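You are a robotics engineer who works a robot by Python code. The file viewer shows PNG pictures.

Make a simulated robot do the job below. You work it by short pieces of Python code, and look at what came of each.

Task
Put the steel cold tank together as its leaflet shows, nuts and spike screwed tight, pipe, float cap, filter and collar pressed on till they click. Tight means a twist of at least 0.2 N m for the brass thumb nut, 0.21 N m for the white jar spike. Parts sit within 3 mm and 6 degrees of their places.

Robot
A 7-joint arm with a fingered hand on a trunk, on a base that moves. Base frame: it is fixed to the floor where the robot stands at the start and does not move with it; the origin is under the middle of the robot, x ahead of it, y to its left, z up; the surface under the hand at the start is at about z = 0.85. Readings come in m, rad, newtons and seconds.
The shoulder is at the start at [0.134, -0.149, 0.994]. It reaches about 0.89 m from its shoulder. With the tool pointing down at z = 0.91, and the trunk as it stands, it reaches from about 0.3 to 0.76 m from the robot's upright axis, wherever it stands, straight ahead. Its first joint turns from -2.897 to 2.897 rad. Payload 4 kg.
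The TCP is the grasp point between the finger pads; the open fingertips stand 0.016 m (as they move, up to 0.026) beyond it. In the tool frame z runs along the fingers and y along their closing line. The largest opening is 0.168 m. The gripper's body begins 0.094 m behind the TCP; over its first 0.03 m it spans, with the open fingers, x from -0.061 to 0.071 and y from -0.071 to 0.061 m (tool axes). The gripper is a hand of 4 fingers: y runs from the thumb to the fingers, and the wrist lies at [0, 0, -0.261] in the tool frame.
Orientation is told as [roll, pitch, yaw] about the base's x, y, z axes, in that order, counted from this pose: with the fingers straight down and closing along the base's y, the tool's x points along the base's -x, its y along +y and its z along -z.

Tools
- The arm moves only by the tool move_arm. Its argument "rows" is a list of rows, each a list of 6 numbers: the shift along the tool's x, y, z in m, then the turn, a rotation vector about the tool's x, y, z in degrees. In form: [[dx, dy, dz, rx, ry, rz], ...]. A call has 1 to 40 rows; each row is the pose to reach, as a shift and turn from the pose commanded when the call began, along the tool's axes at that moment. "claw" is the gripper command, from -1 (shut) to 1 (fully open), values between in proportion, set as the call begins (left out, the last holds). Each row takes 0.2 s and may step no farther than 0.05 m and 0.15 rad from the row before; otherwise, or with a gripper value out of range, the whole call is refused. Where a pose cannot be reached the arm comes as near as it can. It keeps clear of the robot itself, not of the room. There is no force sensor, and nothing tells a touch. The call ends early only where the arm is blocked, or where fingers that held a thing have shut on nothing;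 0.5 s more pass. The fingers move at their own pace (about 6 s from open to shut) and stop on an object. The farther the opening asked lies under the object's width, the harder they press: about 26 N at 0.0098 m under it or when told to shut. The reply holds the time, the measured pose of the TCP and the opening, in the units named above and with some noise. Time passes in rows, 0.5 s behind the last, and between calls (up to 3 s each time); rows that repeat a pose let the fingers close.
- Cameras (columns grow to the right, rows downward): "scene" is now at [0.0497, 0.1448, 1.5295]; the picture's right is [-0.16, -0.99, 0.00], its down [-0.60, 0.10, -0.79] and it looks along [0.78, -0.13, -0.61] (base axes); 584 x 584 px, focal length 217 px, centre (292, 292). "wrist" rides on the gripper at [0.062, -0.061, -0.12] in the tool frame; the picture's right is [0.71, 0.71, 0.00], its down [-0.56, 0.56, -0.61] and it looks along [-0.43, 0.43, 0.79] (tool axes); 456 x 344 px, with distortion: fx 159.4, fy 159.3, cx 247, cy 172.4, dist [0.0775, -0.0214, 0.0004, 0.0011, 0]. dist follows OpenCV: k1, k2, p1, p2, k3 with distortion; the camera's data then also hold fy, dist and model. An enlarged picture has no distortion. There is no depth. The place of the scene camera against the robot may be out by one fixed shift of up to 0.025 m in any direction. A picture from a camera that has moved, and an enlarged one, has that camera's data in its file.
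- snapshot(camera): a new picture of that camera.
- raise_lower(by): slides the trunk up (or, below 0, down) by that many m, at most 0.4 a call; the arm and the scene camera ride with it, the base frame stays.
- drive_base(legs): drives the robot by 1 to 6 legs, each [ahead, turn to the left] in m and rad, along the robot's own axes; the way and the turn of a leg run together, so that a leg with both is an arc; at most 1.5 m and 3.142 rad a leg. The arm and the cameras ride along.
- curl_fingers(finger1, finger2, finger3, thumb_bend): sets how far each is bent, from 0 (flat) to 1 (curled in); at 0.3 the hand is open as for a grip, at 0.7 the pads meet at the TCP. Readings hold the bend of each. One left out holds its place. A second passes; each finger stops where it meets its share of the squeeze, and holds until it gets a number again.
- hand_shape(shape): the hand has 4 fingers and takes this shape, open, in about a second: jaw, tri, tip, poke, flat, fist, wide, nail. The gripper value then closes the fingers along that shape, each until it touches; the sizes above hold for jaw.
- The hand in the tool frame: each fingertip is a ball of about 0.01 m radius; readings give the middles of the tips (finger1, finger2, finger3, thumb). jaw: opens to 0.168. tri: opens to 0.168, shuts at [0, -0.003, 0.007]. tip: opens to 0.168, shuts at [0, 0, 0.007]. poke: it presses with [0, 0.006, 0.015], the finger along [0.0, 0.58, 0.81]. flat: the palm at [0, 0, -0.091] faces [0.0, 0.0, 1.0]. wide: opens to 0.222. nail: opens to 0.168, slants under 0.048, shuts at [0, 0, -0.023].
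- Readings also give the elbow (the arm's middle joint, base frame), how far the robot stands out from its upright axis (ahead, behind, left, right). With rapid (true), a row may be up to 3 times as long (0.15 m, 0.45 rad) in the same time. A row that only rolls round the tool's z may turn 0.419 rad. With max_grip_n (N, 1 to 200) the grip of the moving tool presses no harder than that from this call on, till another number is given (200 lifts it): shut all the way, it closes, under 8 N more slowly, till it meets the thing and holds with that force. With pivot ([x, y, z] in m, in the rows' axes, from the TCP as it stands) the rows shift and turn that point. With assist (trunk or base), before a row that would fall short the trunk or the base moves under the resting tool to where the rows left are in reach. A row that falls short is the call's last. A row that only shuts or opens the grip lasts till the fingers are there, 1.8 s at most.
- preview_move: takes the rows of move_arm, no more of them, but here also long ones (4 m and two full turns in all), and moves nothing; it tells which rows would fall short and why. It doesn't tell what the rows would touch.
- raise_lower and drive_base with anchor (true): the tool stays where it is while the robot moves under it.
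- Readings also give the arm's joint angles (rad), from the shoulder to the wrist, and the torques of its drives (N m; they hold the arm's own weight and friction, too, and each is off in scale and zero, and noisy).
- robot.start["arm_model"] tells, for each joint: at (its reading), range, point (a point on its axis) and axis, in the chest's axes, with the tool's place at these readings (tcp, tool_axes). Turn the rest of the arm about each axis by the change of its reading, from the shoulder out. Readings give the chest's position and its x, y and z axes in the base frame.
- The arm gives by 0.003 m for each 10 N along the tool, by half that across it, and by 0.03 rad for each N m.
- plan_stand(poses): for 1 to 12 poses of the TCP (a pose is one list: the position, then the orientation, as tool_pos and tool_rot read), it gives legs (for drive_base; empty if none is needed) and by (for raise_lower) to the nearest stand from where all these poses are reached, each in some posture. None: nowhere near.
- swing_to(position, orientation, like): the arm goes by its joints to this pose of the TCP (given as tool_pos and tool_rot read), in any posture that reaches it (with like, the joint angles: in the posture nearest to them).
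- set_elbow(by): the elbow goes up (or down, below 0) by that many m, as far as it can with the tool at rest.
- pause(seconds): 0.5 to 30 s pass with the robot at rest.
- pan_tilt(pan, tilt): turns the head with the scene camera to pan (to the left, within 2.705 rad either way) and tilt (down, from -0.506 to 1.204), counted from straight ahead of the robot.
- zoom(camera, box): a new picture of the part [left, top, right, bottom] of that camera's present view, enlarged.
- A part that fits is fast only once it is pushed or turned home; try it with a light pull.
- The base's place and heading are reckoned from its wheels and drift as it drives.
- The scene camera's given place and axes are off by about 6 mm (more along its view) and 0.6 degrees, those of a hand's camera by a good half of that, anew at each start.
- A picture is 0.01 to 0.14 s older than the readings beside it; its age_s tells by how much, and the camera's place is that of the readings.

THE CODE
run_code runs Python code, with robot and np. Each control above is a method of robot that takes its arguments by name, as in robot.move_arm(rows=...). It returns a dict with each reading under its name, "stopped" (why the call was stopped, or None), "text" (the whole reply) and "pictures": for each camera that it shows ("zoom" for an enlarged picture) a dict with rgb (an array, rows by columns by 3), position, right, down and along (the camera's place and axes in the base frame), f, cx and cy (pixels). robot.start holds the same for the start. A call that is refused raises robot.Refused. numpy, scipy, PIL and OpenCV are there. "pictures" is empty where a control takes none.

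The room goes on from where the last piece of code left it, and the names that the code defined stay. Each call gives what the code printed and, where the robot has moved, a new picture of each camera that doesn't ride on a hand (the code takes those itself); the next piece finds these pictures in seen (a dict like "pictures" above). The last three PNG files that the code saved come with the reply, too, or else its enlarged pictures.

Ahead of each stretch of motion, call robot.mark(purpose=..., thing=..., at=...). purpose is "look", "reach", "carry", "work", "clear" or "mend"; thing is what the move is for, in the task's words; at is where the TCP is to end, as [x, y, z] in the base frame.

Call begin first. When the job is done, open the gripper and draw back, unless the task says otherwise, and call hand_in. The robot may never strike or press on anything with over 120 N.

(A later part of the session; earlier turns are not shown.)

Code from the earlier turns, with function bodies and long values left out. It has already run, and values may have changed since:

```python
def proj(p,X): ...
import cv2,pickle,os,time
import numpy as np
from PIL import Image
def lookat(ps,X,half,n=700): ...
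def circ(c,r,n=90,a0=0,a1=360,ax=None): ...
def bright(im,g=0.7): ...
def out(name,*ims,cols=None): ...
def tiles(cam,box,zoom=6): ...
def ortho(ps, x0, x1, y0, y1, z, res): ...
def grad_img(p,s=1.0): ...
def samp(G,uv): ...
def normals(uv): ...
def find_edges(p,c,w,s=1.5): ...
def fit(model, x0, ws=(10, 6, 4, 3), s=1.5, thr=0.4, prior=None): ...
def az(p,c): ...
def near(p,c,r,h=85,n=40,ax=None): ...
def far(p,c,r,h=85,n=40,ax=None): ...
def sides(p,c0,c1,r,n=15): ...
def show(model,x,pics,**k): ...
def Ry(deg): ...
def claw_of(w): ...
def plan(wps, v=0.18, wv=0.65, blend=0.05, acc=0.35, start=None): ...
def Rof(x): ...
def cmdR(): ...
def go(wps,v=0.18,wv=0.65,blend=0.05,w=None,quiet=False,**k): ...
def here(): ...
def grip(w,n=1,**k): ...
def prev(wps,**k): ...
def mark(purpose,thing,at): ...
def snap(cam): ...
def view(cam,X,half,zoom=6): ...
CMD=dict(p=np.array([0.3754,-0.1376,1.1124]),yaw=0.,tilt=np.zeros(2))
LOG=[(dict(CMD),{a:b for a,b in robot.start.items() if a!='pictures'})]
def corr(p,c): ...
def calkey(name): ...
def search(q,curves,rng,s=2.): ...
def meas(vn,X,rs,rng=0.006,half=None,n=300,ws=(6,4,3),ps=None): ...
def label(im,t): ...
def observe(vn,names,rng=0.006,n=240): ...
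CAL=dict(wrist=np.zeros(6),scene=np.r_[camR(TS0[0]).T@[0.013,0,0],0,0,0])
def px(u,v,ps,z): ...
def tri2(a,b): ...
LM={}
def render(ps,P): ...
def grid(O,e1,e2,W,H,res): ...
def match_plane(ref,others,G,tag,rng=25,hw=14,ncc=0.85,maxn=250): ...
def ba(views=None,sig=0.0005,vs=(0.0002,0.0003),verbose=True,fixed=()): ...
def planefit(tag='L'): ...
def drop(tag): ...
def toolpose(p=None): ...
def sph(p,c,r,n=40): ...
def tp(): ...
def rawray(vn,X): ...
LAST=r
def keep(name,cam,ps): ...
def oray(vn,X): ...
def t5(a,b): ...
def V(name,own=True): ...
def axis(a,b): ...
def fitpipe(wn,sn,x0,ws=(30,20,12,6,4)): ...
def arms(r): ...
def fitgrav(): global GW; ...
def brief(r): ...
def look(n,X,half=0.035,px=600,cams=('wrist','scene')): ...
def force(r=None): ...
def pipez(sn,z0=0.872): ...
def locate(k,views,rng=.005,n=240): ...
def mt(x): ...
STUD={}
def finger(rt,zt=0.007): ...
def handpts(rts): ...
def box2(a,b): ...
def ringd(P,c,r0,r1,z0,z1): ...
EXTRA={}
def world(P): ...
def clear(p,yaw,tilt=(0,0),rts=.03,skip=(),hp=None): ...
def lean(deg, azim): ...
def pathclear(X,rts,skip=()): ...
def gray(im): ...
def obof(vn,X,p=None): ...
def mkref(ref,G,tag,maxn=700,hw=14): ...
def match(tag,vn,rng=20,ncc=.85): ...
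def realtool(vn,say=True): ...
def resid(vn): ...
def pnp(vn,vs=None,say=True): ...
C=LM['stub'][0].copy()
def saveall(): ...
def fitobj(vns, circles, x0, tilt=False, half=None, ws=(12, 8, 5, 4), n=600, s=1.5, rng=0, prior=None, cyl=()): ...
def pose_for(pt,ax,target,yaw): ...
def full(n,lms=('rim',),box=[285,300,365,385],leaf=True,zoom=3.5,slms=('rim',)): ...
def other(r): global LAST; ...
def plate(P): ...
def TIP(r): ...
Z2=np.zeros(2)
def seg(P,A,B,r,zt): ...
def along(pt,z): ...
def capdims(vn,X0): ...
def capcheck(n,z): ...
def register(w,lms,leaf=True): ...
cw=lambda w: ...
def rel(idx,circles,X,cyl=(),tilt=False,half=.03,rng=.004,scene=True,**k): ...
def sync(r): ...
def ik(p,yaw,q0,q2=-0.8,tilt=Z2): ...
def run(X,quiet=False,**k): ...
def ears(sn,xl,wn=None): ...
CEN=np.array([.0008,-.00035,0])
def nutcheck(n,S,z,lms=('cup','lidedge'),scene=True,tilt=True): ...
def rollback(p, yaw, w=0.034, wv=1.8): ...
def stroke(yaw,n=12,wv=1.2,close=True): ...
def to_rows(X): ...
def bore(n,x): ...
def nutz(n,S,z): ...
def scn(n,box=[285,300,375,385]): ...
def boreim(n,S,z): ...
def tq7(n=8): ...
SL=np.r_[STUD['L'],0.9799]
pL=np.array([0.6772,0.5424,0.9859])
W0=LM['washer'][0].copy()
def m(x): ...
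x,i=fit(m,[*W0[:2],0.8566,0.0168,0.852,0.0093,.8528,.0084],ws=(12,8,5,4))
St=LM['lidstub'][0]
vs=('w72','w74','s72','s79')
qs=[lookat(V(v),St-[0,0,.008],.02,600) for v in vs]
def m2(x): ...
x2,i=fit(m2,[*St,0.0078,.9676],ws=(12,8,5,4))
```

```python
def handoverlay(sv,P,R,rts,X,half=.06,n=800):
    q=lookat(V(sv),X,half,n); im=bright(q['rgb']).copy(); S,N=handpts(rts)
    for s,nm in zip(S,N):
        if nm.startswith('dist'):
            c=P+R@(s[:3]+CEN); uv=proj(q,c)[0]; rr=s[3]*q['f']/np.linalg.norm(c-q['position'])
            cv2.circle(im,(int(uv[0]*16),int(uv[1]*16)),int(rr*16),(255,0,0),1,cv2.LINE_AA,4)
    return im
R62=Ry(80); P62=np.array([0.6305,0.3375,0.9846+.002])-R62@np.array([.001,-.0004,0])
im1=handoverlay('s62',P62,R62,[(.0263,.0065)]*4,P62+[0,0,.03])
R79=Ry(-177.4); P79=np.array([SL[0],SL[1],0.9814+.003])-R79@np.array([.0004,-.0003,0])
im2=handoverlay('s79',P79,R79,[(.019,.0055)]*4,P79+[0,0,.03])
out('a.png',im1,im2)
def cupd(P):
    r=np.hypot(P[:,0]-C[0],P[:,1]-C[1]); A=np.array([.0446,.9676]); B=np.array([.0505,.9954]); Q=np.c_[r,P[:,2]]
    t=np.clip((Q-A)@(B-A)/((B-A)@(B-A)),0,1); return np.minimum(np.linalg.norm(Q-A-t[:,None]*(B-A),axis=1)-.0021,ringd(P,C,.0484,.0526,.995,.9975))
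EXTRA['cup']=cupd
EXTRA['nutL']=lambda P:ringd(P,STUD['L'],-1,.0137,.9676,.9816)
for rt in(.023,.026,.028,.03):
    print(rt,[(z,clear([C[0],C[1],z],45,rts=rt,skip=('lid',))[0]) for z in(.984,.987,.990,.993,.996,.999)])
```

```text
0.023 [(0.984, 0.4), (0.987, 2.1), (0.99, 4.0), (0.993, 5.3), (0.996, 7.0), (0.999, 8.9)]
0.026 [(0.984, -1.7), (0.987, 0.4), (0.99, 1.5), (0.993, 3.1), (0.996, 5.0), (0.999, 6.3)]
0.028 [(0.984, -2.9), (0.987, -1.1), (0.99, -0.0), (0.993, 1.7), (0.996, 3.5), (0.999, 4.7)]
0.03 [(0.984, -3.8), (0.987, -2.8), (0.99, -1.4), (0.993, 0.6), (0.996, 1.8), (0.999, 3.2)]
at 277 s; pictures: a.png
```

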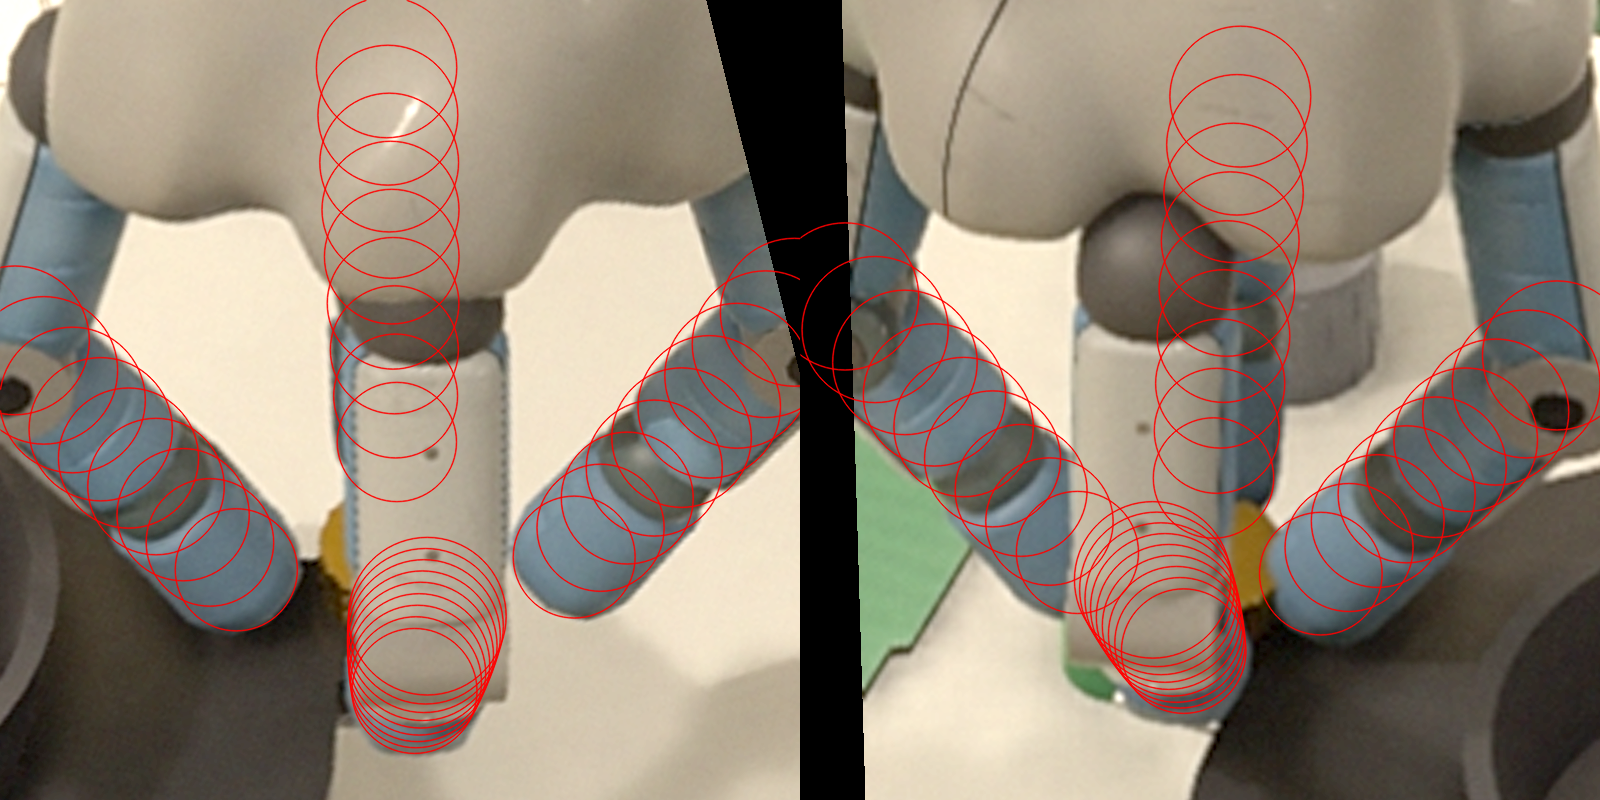

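```python
W0=np.array([0.6751,0.0447,0.8566]); WASH=[(0,.0169,'n',180),(0,.0093,'n',180),(-.0046,.0169,'n',70),(-.0039,.0085,'f',60)]
for y in(-40,-45,-50,-55,-60): print(y,clear(W0+[0,0,.010],y,rts=.031))
p0=CMD['p'].copy(); pre=np.array([W0[0]+.003,W0[1]-.0042,0.895])
X=plan([(np.r_[p0[:2],1.04],-172,Z2),([0.675,0.30,1.04],-105,Z2),(pre+[0,0.0,.06],-54,Z2),(pre,-50,Z2)],v=.18,wv=.7,blend=.025)
print(len(X),pathclear(X,.027,skip=('lid','studL','nutL')),pathclear(X[3:],.031))
mark('clear','brass thumb nut',np.r_[p0[:2],1.04])
r=run(here()[None],claw=cw(0.035),max_grip_n=200); print(r['fingertips'])
mark('reach','purple washer',pre)
r=run(X)
keep('w80','wrist',tiles('wrist',[0,0,456,344],3.5))
ims=register('w80',('washer','spikebase'))
x,i1=fitobj(['w80'],WASH,W0,half=.035); P,R=realtool('w80'); print('world off',np.round((x[:3]-P-R@CEN)*1e3,2))
i2=look(80,W0,.045,cams=('scene',))
out('a.png',i1[0],i2[0],cv2.resize(ims[1],(600,600)))
```

```text
-40 (22.3, 'spike', 'dist2')
-45 (20.1, 'spike', 'dist1')
-50 (16.9, 'spike', 'dist1')
-55 (13.7, 'spike', 'dist1')
-60 (9.6, 'spike', 'knuckle1')
22 (13.3, 'wall', 'dist1', [0.677, 0.542, 0.992]) (21.3, 'spike', 'dist1', [0.678, 0.04, 0.895])
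t 277.6 stop None cmd [0.6772 0.5424 0.9859] -178.0 err mm [ 0.3 -0.4 -0.5] rot [   0.11    0.   -177.96] gap 0.039 Fup [0.2 0.3]
  q [0.326, -0.548, 0.305, 1.627, 0.0, 1.211, 2.122] tq [-0.31, -0.05, -12.23, -6.28, 0.02, -0.05, 0.16] chest [0.1285, 0.2979, 1.0755]
[[0.0275, 0.0003, 0.0061], [-0.0001, 0.0278, 0.0072], [-0.0281, -0.0003, 0.0059], [-0.0008, -0.0276, 0.0065]]
t 282.4 stop None cmd [0.6781 0.0405 0.895 ] -50.0 err mm [-1.2  2.2 -0.7] rot [ -0.06   0.29 -49.62] gap 0.035 Fup [-0.   0.3]
  q [1.319, -0.611, 0.532, 1.623, -0.005, 0.99, -1.04] tq [-0.39, -0.28, -14.43, -5.8, 0.17, 0.1, 0.1] chest [0.1285, 0.2979, 1.0758]
leaflet 17
w80 resid mm {'washer': 0.23, 'spikebase': 0.15}
w80 real [0.6756 0.0457 0.8948] real-cmd [-2.49  5.16 -0.23] real-read [-1.29  2.96  0.47] rot err deg [0.28 0.27 0.22]
['w80'] fit [0.6753 0.0449 0.8563] tilt [] {'inl': 0.77, 'med': 0.34}
w80 real [0.6756 0.0457 0.8948] real-cmd [-2.49  5.16 -0.23] real-read [-1.29  2.96  0.47] rot err deg [0.28 0.27 0.22]
world off [  0.5   -1.14 -38.51]
at 282 s; pictures: scene, a.png
```

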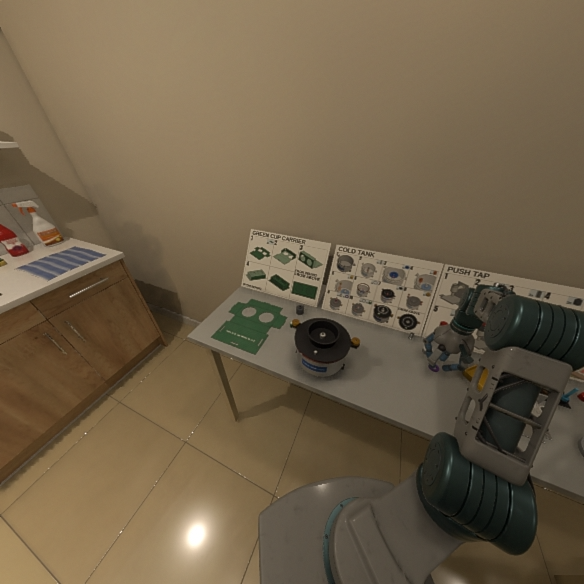

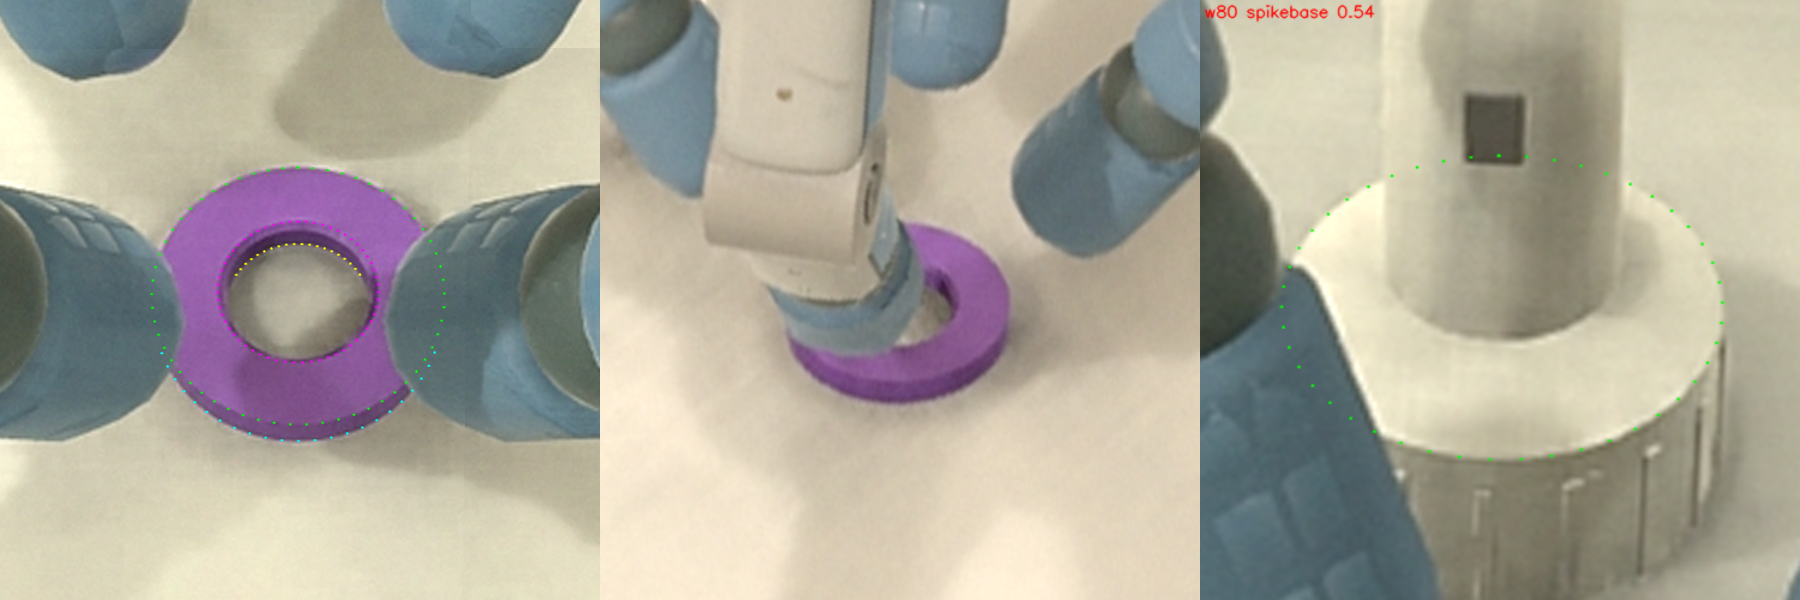

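```python
g=CMD['p']+[0.0004,-0.0009,0]; g[2]=0.8662
mark('reach','purple washer',g)
r=go([(g,-50,Z2)],v=.05,claw=cw(.041)); print(r['fingertips'])
BIAS=np.array([-.0025,.005,-.0002])
pt,ax,x,ims=rel(81,WASH,W0); out('a.png',*ims)
```

```text
t 283.6 stop None cmd [0.6785 0.0396 0.8662] -50.0 err mm [-1.  -0.8  0.8] rot [  0.06   0.17 -49.73] gap 0.0413 Fup [5.6 4. ]
  q [1.319, -0.606, 0.586, 1.641, -0.005, 0.918, -1.045] tq [0.35, 0.62, -12.42, -4.66, 0.13, 0.0, 0.08] chest [0.1277, 0.297, 1.0756]
[[0.0298, -0.0004, 0.0061], [0.0004, 0.0296, 0.0065], [-0.0308, -0.0001, 0.0061], [0.0004, -0.0296, 0.0071]]
['w81'] fit [0.6754 0.0465 0.8539] tilt [] {'inl': 0.92, 'med': 0.43}
in tool mm [ 1.81  0.75 12.11] axis deg [0.26 0.03] world off [  0.15   1.53 -12.1 ]
at 284 s; pictures: scene, a.png
```

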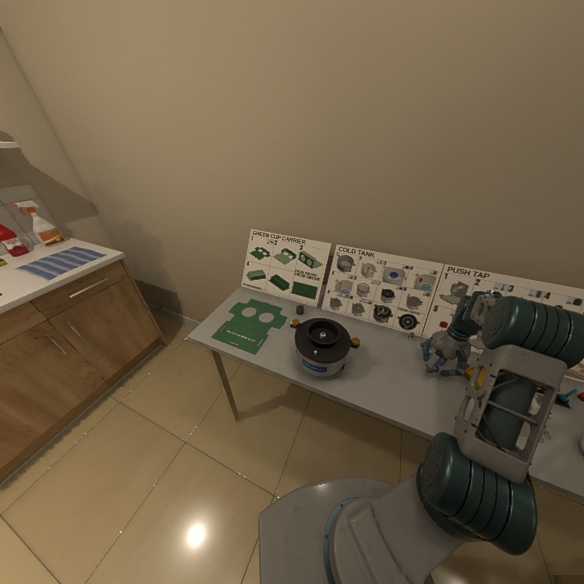

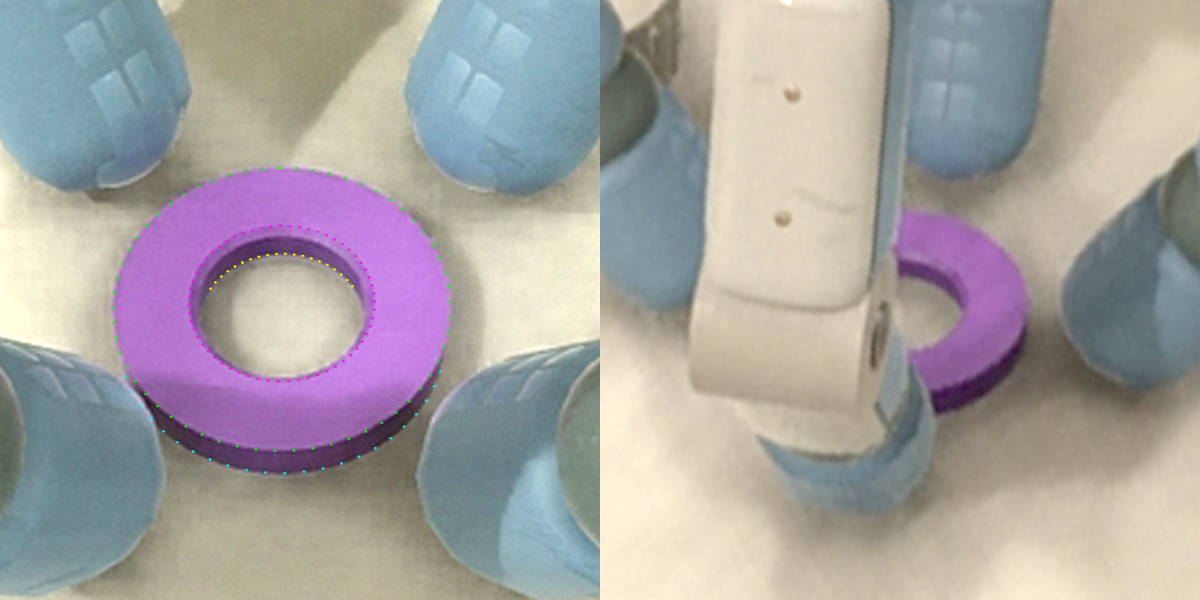

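```python
g=CMD['p']+[0,.0008,.0004]
mark('reach','purple washer',g)
r=run(np.array([np.r_[g,np.radians(-50),0,0]]*8),claw=-1,max_grip_n=3); print(r['fingertips'],r['bend'])
pt,ax,x,ims=rel(82,WASH,W0,tilt=True); out('a.png',*ims)
```

```text
t 286.2 stop None cmd [0.6785 0.0404 0.8666] -50.0 err mm [-0.2 -0.9  2.6] rot [  0.11   0.06 -49.85] gap 0.0241 Fup [4.6 3.6]
  q [1.319, -0.607, 0.581, 1.644, -0.005, 0.918, -1.044] tq [0.17, 0.18, -12.79, -4.76, 0.22, 0.03, 0.11] chest [0.1279, 0.297, 1.0754]
[[0.021, 0.0, 0.0061], [-0.0008, 0.0208, 0.007], [-0.021, -0.0003, 0.0058], [-0.0001, -0.0201, 0.0062]] [0.65, 0.65, 0.65, 0.64]
['w82'] fit [0.6751 0.0463 0.8543] tilt [ 0.28 -0.06] {'inl': 0.49, 'med': 0.5}
in tool mm [ 1.23 -0.1  12.11] axis deg [-0.03  0.22] world off [ -0.11   0.53 -12.11]
at 286 s; pictures: scene, a.png
```

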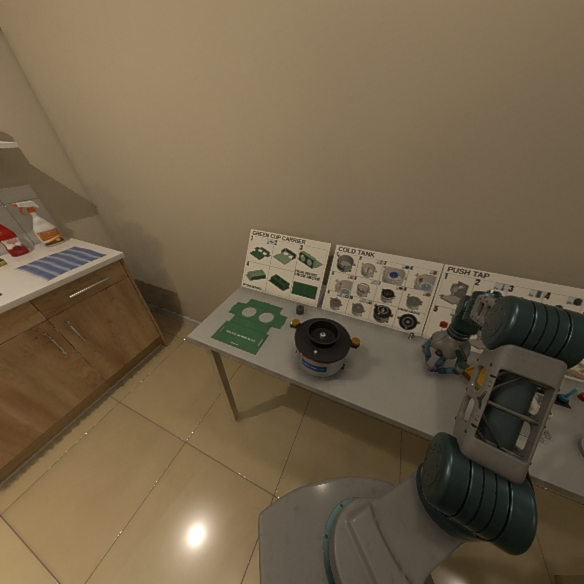

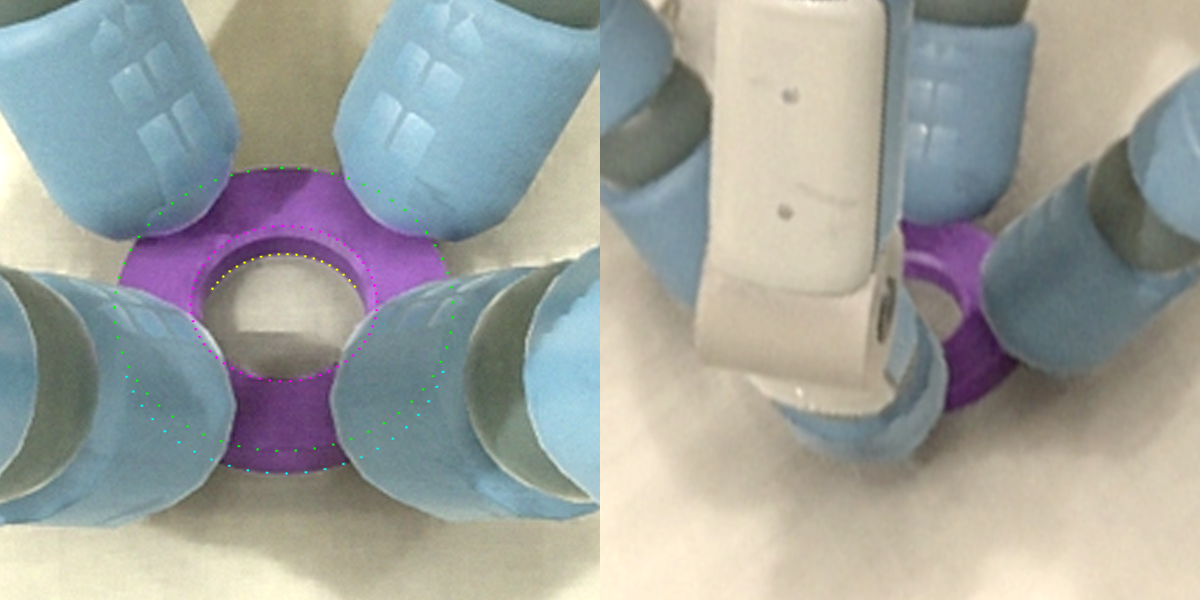

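```python
g=CMD['p']+[0,0,.010]
mark('carry','purple washer',g)
try: r=go([(g,-50,Z2)],v=.03)
except RuntimeError as e: print(e)
print(LAST['fingertips'])
pt,ax,x,ims=rel(83,WASH,W0+[0,0,.006],tilt=True,rng=.008); out('a.png',*ims)
```

```text
t 287.5 stop stopped in row 3: the held thing left the tool; the commanded pose is now the measured one cmd [0.6785 0.0404 0.8766] -50.0 err mm [-0.3 -0.4  0.2] rot [  0.     0.17 -49.85] gap 0.0073 Fup [ 0.9 -0. ]
  q [1.314, -0.602, 0.565, 1.635, -0.003, 0.942, -1.045] tq [-0.07, -0.14, -14.27, -5.74, 0.08, 0.05, 0.11] chest [0.1281, 0.2968, 1.0754]
time: 287.5
tool_pos: [0.6782, 0.04, 0.8768]
tool_rot: [0.0, 0.003, -0.87]
finger_gap: 0.0073
shape: wide
bend: [0.68, 0.68, 0.67, 0.69]
fingertips: [[0.0143, -0.0001, 0.0072], [-0.0002, 0.014, 0.0068], [-0.0152, -0.0003, 0.0068], [-0.0002, -0.0129, 0.0072]]
joint angles: [1.314, -0.602, 0.565, 1.635, -0.003, 0.942, -1.045]
joint torques: [-0.07, -0.14, -14.27, -5.74, 0.08, 0.05, 0.11]
elbow: [0.4405, 0.1263, 1.2765]
joints allow a turn about the tool's z of: [4.189, -1.92]
trunk travel left (down, up): [-0.559, 0.031]
robot x, y, heading: [0.1282, 0.2967, 0.37]
stands out: [0.487, 0.257, 0.267, 0.502]
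chest position: [0.1281, 0.2968, 1.0754]
chest axes: [[0.934, 0.3572, 0.0], [-0.3572, 0.934, 0.0001], [0.0, -0.0001, 1.0]]
head pan, tilt: [-0.164, 0.653]
stopped in row 3: the held thing left the tool; the commanded pose is now the measured one
stopped
[[0.0143, -0.0001, 0.0072], [-0.0002, 0.014, 0.0068], [-0.0152, -0.0003, 0.0068], [-0.0002, -0.0129, 0.0072]]
['w83'] fit [0.6729 0.0466 0.8593] tilt [ 2.36 -0.37] {'inl': 0.24, 'med': 0.9}
in tool mm [ 2.87 -1.62 17.15] axis deg [-1.59  1.63] world off [ -2.33   0.82 -17.14]
at 288 s; pictures: scene, a.png
```

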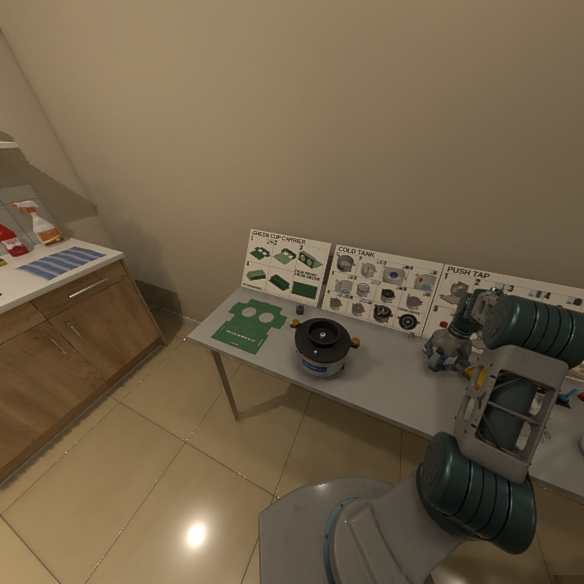

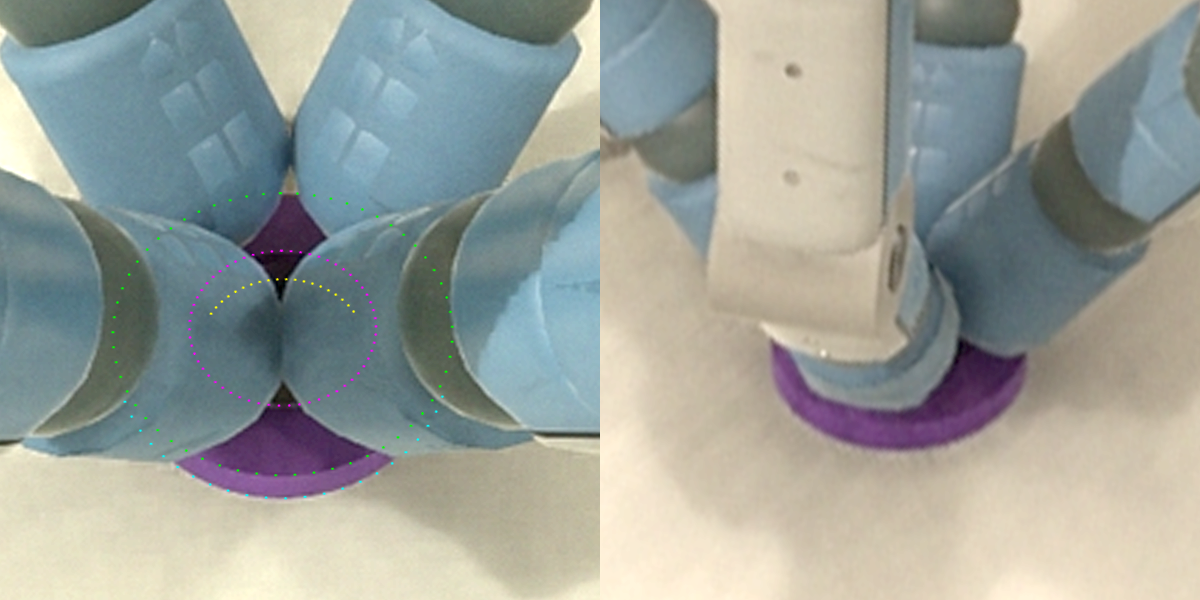

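```python
sync(LAST); print(CMD)
g=np.array([0.6785,0.0404,0.888])
for rt in(.03,.05,.07,.094): print(rt,clear(g,-50,rts=rt))
print(clear(g,-50,rts=[(.125,-.013),.094,(.125,-.013),.094]),clear(g-[0,0,.05],-50,rts=[(.125,-.05),(.03,-.02),(.125,-.05),(.03,-.02)]))
mark('mend','purple washer',g)
r=go([(g,-50,Z2)],v=.08,claw=cw(.04),max_grip_n=200)
r=other(robot.hand_shape(shape='nail'))
r=grip(.044)
ims=look(84,W0+[0,0,.04],.1); out('a.png',*ims)
```

```text
{'p': array([0.6782, 0.04  , 0.8768]), 'yaw': np.float64(-49.84732817638161), 'tilt': array([0.0023, 0.0019])}
0.03 (17.8, 'spike', 'dist1')
0.05 (11.9, 'spike', 'dist1')
0.07 (13.9, 'spike', 'dist1')
0.094 (24.7, 'spike', 'dist1')
(24.7, 'spike', 'dist1') (8.1, 'spike', 'dist1')
t 288.4 stop None cmd [0.6785 0.0404 0.888 ] -50.0 err mm [-0.4 -1.6 -0.2] rot [  0.11   0.17 -49.85] gap 0.0399 Fup [-0.1 -0.9]
  q [1.309, -0.597, 0.546, 1.625, -0.003, 0.972, -1.045] tq [-0.68, -0.15, -14.56, -6.04, -0.01, 0.15, 0.17] chest [0.1281, 0.2968, 1.0754]
t 289.3 stop None cmd [0.6785 0.0404 0.888 ] -50.0 err mm [-0.2 -1.3 -0.1] rot [  0.     0.17 -49.85] gap 0.1661 Fup [ 0.3 -0.1]
  q [1.309, -0.597, 0.546, 1.625, -0.003, 0.974, -1.044] tq [-0.1, -0.09, -14.39, -5.84, 0.1, 0.06, 0.12] chest [0.1282, 0.2968, 1.0754]
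  tips [[0.115, 0.0, -0.0067], [-0.0003, 0.0916, 0.0074], [-0.116, 0.0, -0.0064], [0.0004, -0.093, 0.0067]] [0.13, 0.31, 0.13, 0.31]
t 292.0 stop None cmd [0.6785 0.0404 0.888 ] -50.0 err mm [-0.2 -1.3 -0.2] rot [  0.     0.17 -49.85] gap 0.0439 Fup [ 0.3 -0.1]
  q [1.309, -0.597, 0.546, 1.625, -0.003, 0.974, -1.044] tq [0.04, -0.02, -14.39, -5.86, 0.07, 0.07, 0.12] chest [0.1282, 0.2968, 1.0754]
  tips [[0.1241, -0.0003, -0.0129], [-0.001, 0.0318, -0.023], [-0.1242, -0.0007, -0.0124], [0.0003, -0.0309, -0.0231]] [0.04, 0.65, 0.05, 0.45]
at 292 s; pictures: scene, a.png
```

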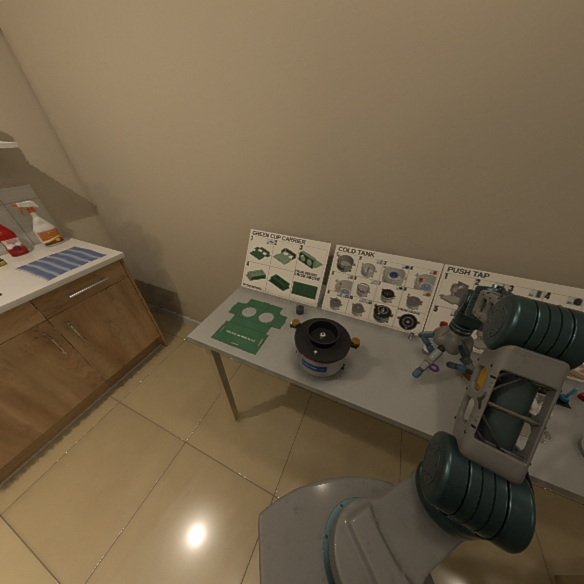

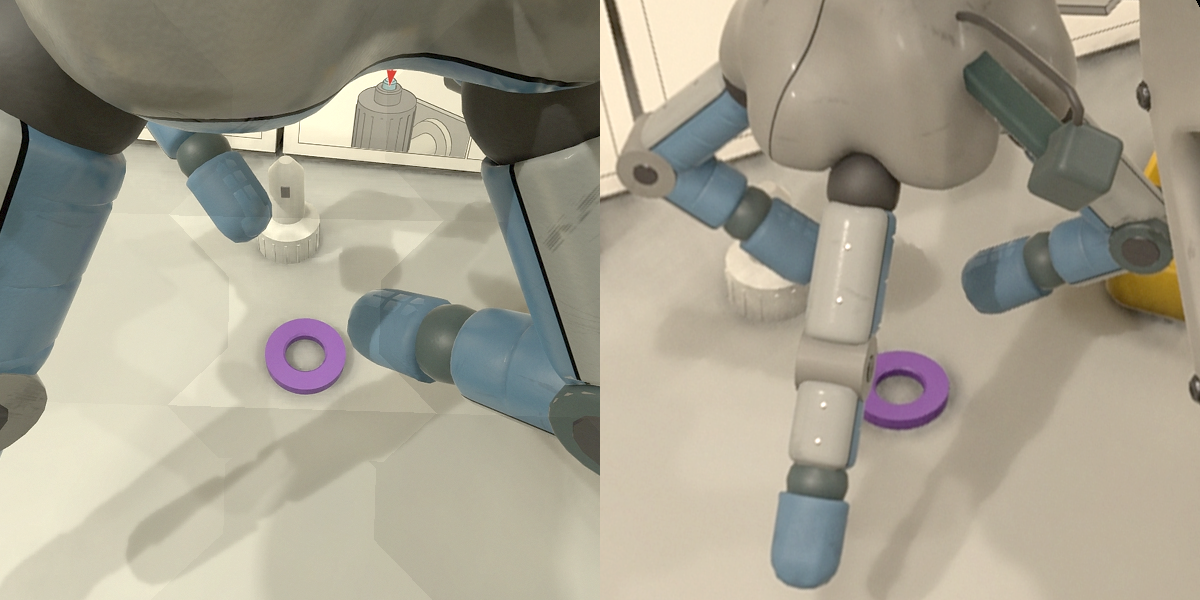

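```python
ims=register('w84',('spikebase',))
x,i1=fitobj(['w84'],WASH,W0,half=.035,rng=.005); P,R=realtool('w84'); off=x[:3]-P-R@CEN; print('world off',np.round(off*1e3,2))
x2,i2=fitobj(['w84','s84'],WASH,x,half=.035)
assert np.abs(off[:2]).max()<.004
g=CMD['p']+np.r_[off[:2]*.8,0]; g[2]=0.8445
mark('mend','purple washer',g)
r=go([(g,-50,Z2)],v=.04); print(r['fingertips'],r['bend'])
ims=look(85,W0+[0,0,.02],.06); out('a.png',*ims)
```

```text
leaflet 3
w84 resid mm {'spikebase': 0.13}
w84 real [0.6773 0.0446 0.8884] real-cmd [-1.18  4.17  0.35] real-read [-0.98  5.47  0.55] rot err deg [0.2  0.27 0.15]
['w84'] fit [0.6753 0.0448 0.8562] tilt [] {'inl': 0.93, 'med': 0.32}
w84 real [0.6773 0.0446 0.8884] real-cmd [-1.18  4.17  0.35] real-read [-0.98  5.47  0.55] rot err deg [0.2  0.27 0.15]
world off [ -1.25  -0.14 -32.19]
['w84', 's84'] fit [0.6751 0.0448 0.8565] tilt [] {'inl': 0.79, 'med': 0.36}
t 293.9 stop None cmd [0.6775 0.0403 0.8445] -50.0 err mm [0.5 0.6 1.2] rot [  0.11   0.06 -49.85] gap 0.0441 Fup [2.7 1.3]
  q [1.311, -0.599, 0.621, 1.667, -0.002, 0.853, -1.047] tq [0.39, -0.02, -13.8, -5.13, 0.09, 0.13, 0.13] chest [0.1281, 0.2969, 1.0754]
[[0.1248, -0.0004, -0.0124], [-0.001, 0.0318, -0.023], [-0.1247, 0.0004, -0.0139], [0.0003, -0.0309, -0.0231]] [0.03, 0.65, 0.02, 0.45]
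at 294 s; pictures: scene, a.png
```

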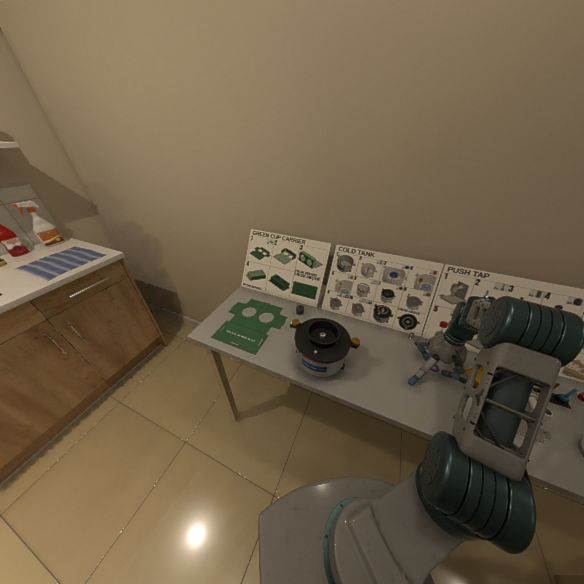

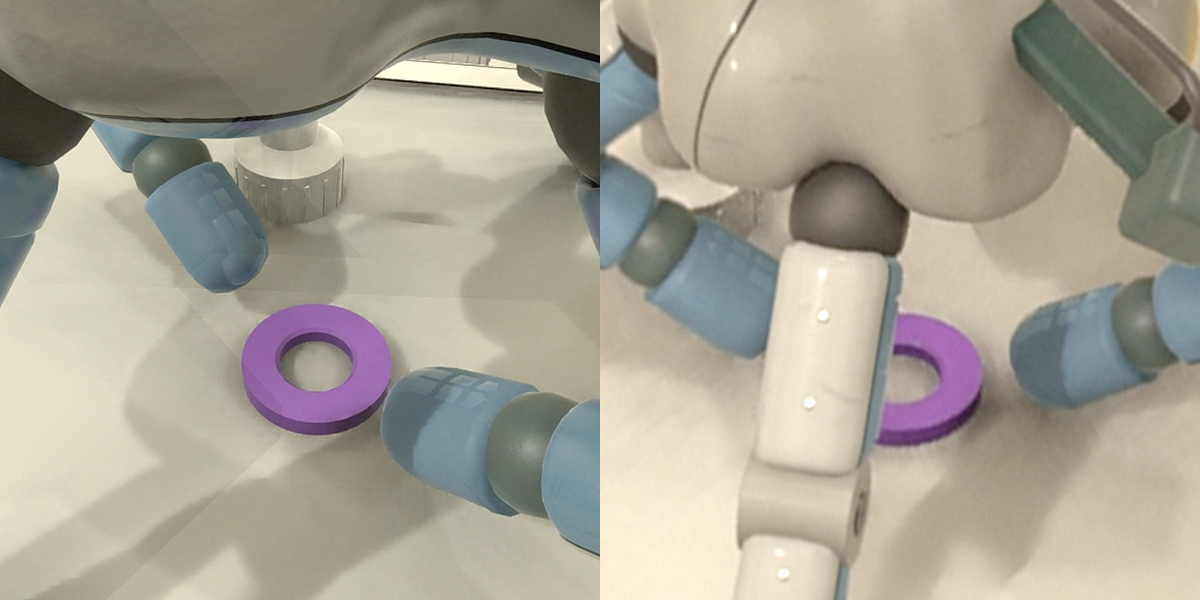

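```python
BIAS=np.array([-.0015,.0045,.0012])
pt,ax,x,ims=rel(85,WASH,W0,scene=False)
g=CMD['p'].copy(); g[2]=0.8365
mark('mend','purple washer',g)
r=go([(g,-50,Z2)],v=.02); print(r['fingertips'],r['bend'])
BIAS[2]=r['tool_pos'][2]-g[2]
pt,ax,x,ims=rel(86,WASH,W0,half=.045); out('a.png',*ims)
```

```text
['w85'] fit [0.6762 0.0453 0.8558] tilt [] {'inl': 0.79, 'med': 0.47}
in tool mm [  0.27   0.51 -10.12] axis deg [0.13 0.01] world off [ 1.01  0.13 10.12]
t 295.0 stop None cmd [0.6775 0.0403 0.8365] -50.0 err mm [ 0.3 -0.6  4. ] rot [  0.23  -0.06 -49.85] gap 0.0441 Fup [11.7  8.6]
  q [1.309, -0.595, 0.635, 1.663, -0.003, 0.841, -1.049] tq [-1.05, -0.14, -10.09, -3.34, -0.19, -0.01, 0.2] chest [0.1274, 0.297, 1.0755]
[[0.1268, 0.0002, -0.0158], [-0.001, 0.0318, -0.023], [-0.1269, -0.0001, -0.0157], [0.0003, -0.0309, -0.0231]] [0.0, 0.65, 0.0, 0.45]
['w86'] fit [0.6751 0.046  0.8547] tilt [] {'inl': 0.9, 'med': 0.32}
in tool mm [  1.53   0.16 -14.18] axis deg [0.06 0.19] world off [-0.11  0.85 14.19]
at 295 s; pictures: scene, a.png
```

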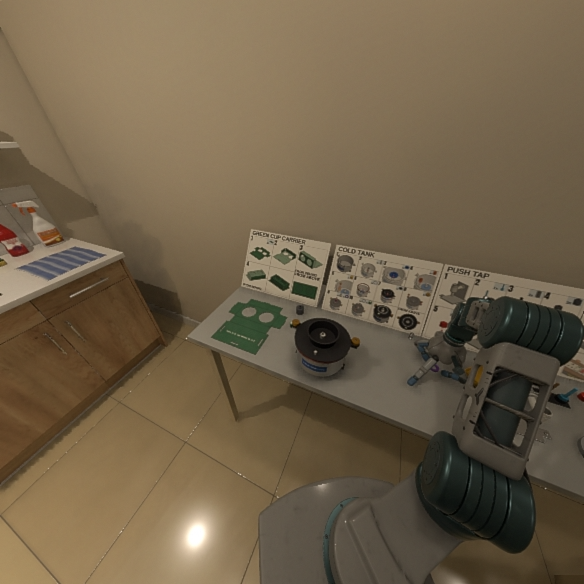

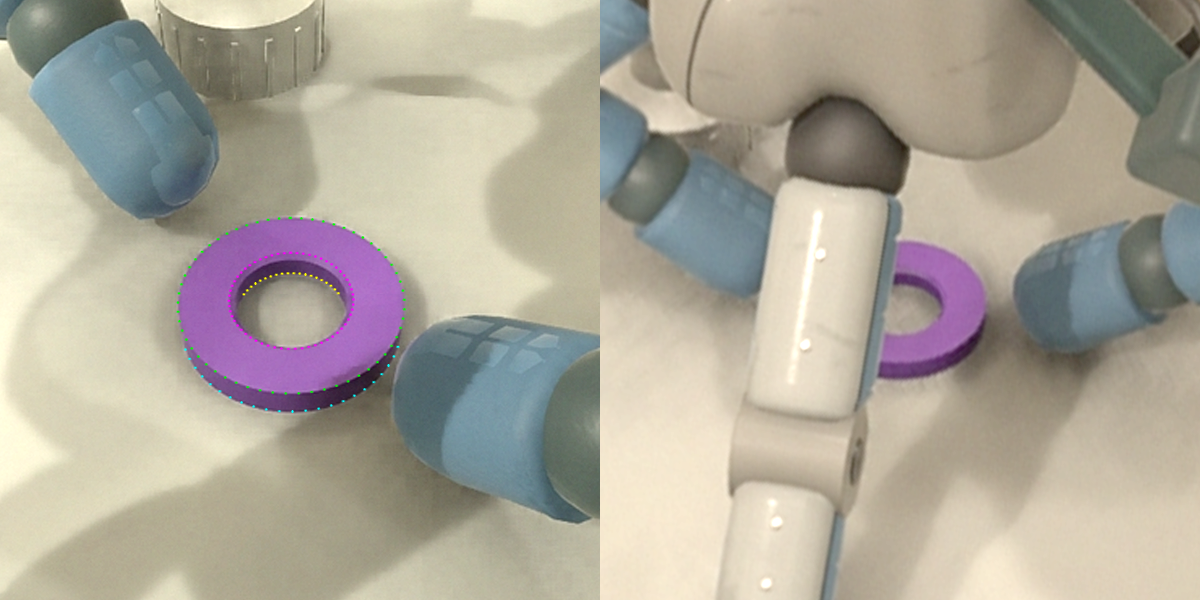

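```python
P,R=realtool('w86',False); T2=P+R@np.array([0,.030,-.018]); T4=P+R@np.array([0,-.030,-.018])
keep('w87','wrist',view('wrist',T2-BIAS,.012,6)); CAL[('view','w87')]=CAL[('view','w86')]
out('a.png',bright(lookat(V('w87'),T2,.014,700)['rgb']),bright(lookat(V('s86'),T4,.02,700)['rgb']))
```

```text
at 295 s; pictures: a.png
```

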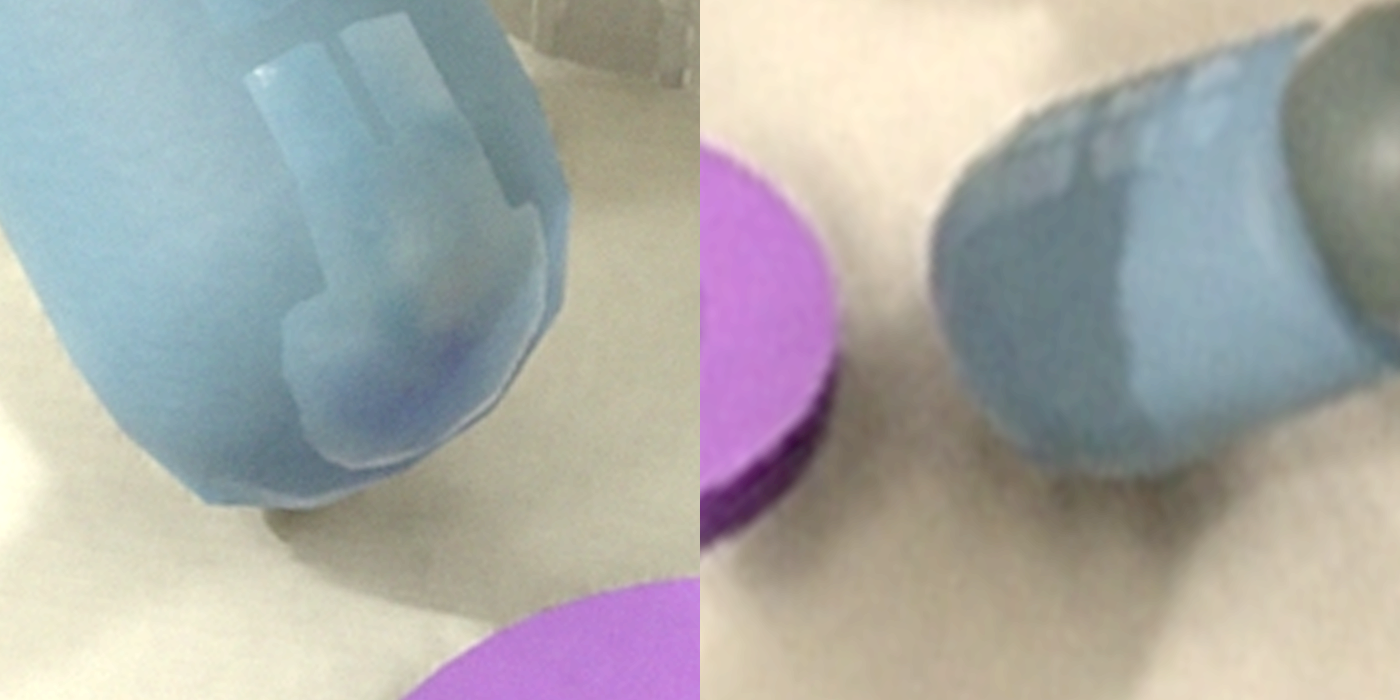

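```python
g=CMD['p'].copy(); g[2]=0.8305; g[1]+=.0005
mark('mend','purple washer',g)
r=go([(g,-50,Z2)],v=.02); print(r['fingertips'],r['bend'])
BIAS[2]=r['tool_pos'][2]-g[2]
pt,ax,x,ims=rel(88,WASH,W0,half=.045); out('a.png',*ims)
```

```text
t 296.1 stop None cmd [0.6775 0.0408 0.8305] -50.0 err mm [ 0.7 -1.5  9.7] rot [  0.34  -0.11 -49.85] gap 0.0441 Fup [22.8 17.9]
  q [1.307, -0.592, 0.641, 1.662, -0.005, 0.838, -1.049] tq [-1.72, -0.63, -5.45, -1.12, -0.48, -0.32, 0.16] chest [0.1256, 0.2973, 1.0757]
[[0.128, -0.0006, -0.0174], [-0.001, 0.0318, -0.023], [-0.1269, -0.0001, -0.0157], [0.0003, -0.0309, -0.0231]] [0.0, 0.65, 0.0, 0.45]
['w88'] fit [0.675  0.0464 0.8553] tilt [] {'inl': 0.9, 'med': 0.32}
in tool mm [  1.51  -0.02 -15.08] axis deg [-0.07  0.23] world off [-0.26  0.73 15.08]
at 296 s; pictures: scene, a.png
```

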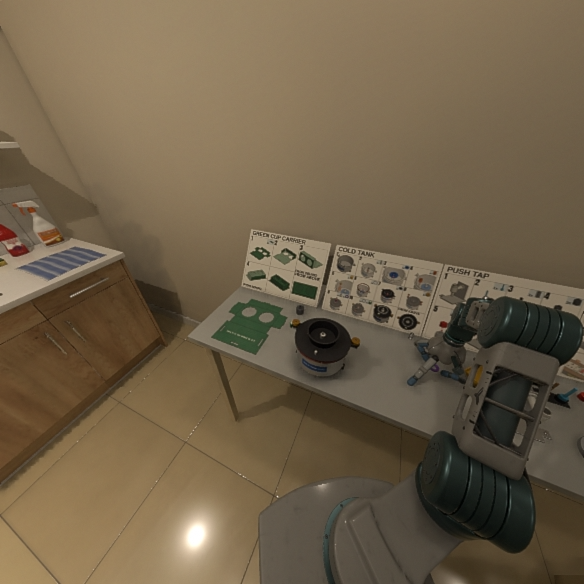

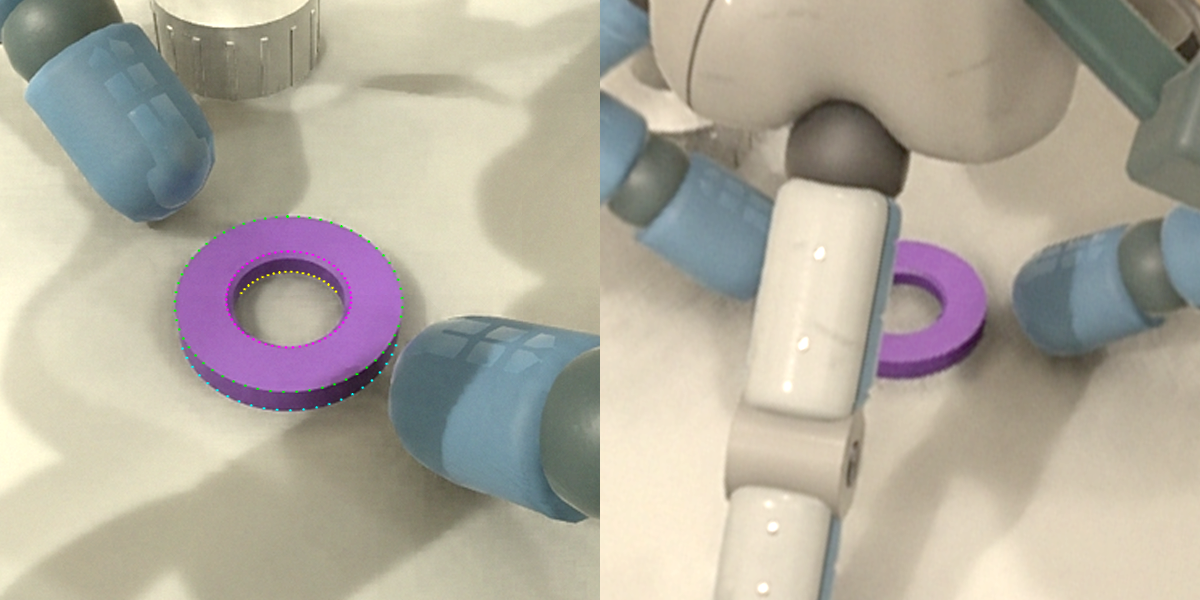

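```python
g=CMD['p'].copy(); g[2]=0.832
mark('mend','purple washer',g)
r=run(np.array([np.r_[g,np.radians(-50),0,0]]*7),claw=-1,max_grip_n=5); print(r['fingertips'],r['bend'])
BIAS[2]=r['tool_pos'][2]-g[2]
pt,ax,x,ims=rel(89,WASH,W0,half=.045,tilt=True); out('a.png',*ims)
```

```text
t 297.7 stop None cmd [0.6775 0.0408 0.832 ] -50.0 err mm [1.  0.5 8.1] rot [  0.34  -0.11 -49.85] gap 0.0233 Fup [17.3 16.5]
  q [1.307, -0.593, 0.639, 1.665, -0.005, 0.836, -1.047] tq [-1.41, -1.03, -7.77, -1.46, -0.32, -0.17, 0.17] chest [0.126, 0.2972, 1.0756]
[[0.1289, 0.001, -0.018], [0.0005, 0.0216, -0.0223], [-0.1275, 0.0002, -0.0169], [-0.0003, -0.0204, -0.0227]] [0.0, 0.72, 0.0, 0.49]
['w89'] fit [0.6752 0.0463 0.8562] tilt [ 0.45 -0.07] {'inl': 0.7, 'med': 0.47}
in tool mm [  1.33   0.13 -16.14] axis deg [-0.34  0.58] world off [-0.03  0.66 16.14]
at 298 s; pictures: scene, a.png
```

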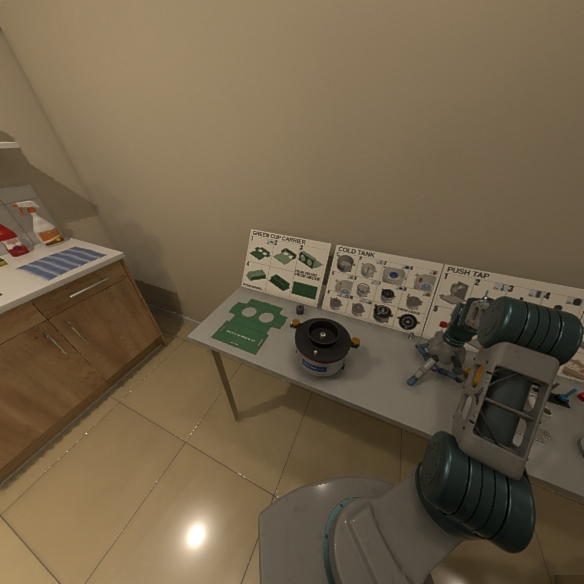

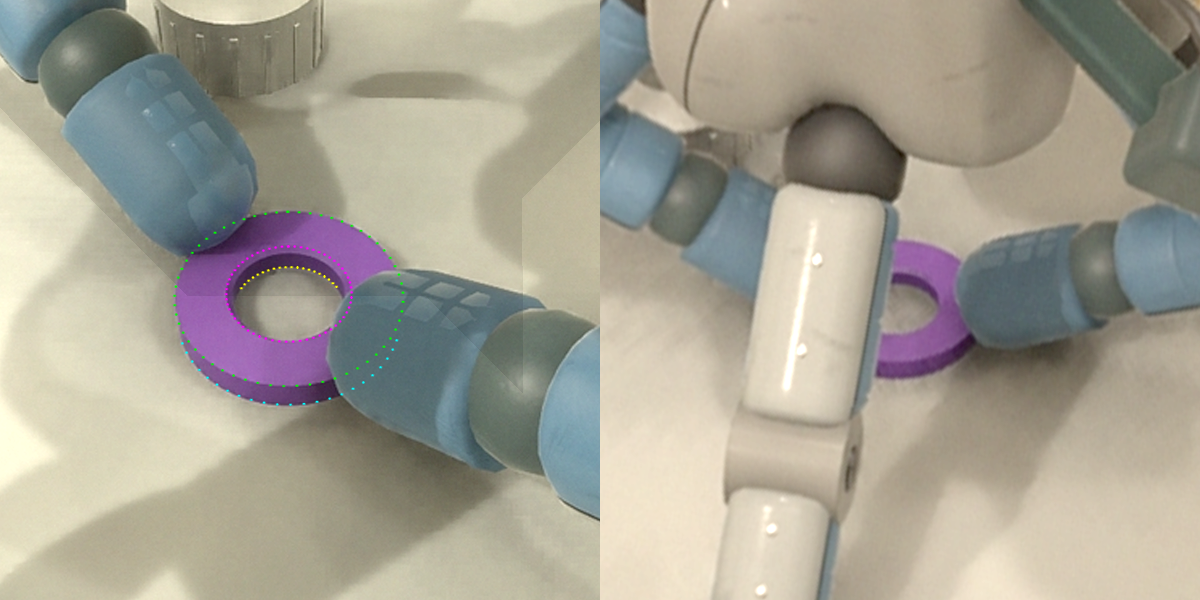

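```python
g=CMD['p'].copy(); g[2]=0.856
mark('carry','purple washer',g)
try: r=go([(g,-50,Z2)],v=.04)
except RuntimeError as e: print(e); sync(LAST)
print(LAST['fingertips']); BIAS[2]=0
pt,ax,x,ims=rel(90,WASH,W0+[0,0,.016],half=.045,tilt=True,rng=.006); out('a.png',*ims)
```

```text
t 299.0 stop None cmd [0.6775 0.0408 0.856 ] -50.0 err mm [1.1 1.1 0.7] rot [  0.06   0.29 -49.73] gap 0.0228 Fup [1.3 0.6]
  q [1.302, -0.588, 0.599, 1.663, -0.003, 0.881, -1.047] tq [-0.32, -0.05, -14.27, -5.37, 0.11, 0.14, 0.09] chest [0.1273, 0.296, 1.0747]
[[0.1137, -0.0003, -0.0034], [0.0005, 0.0216, -0.0223], [-0.1119, 0.0002, -0.0036], [-0.0003, -0.0204, -0.0227]]
['w90'] fit [0.675  0.0462 0.872 ] tilt [ 0.93 -0.37] {'inl': 0.68, 'med': 0.42}
in tool mm [  1.39  -0.14 -15.97] axis deg [-0.63  0.47] world off [-0.18  0.53 15.97]
at 299 s; pictures: scene, a.png
```

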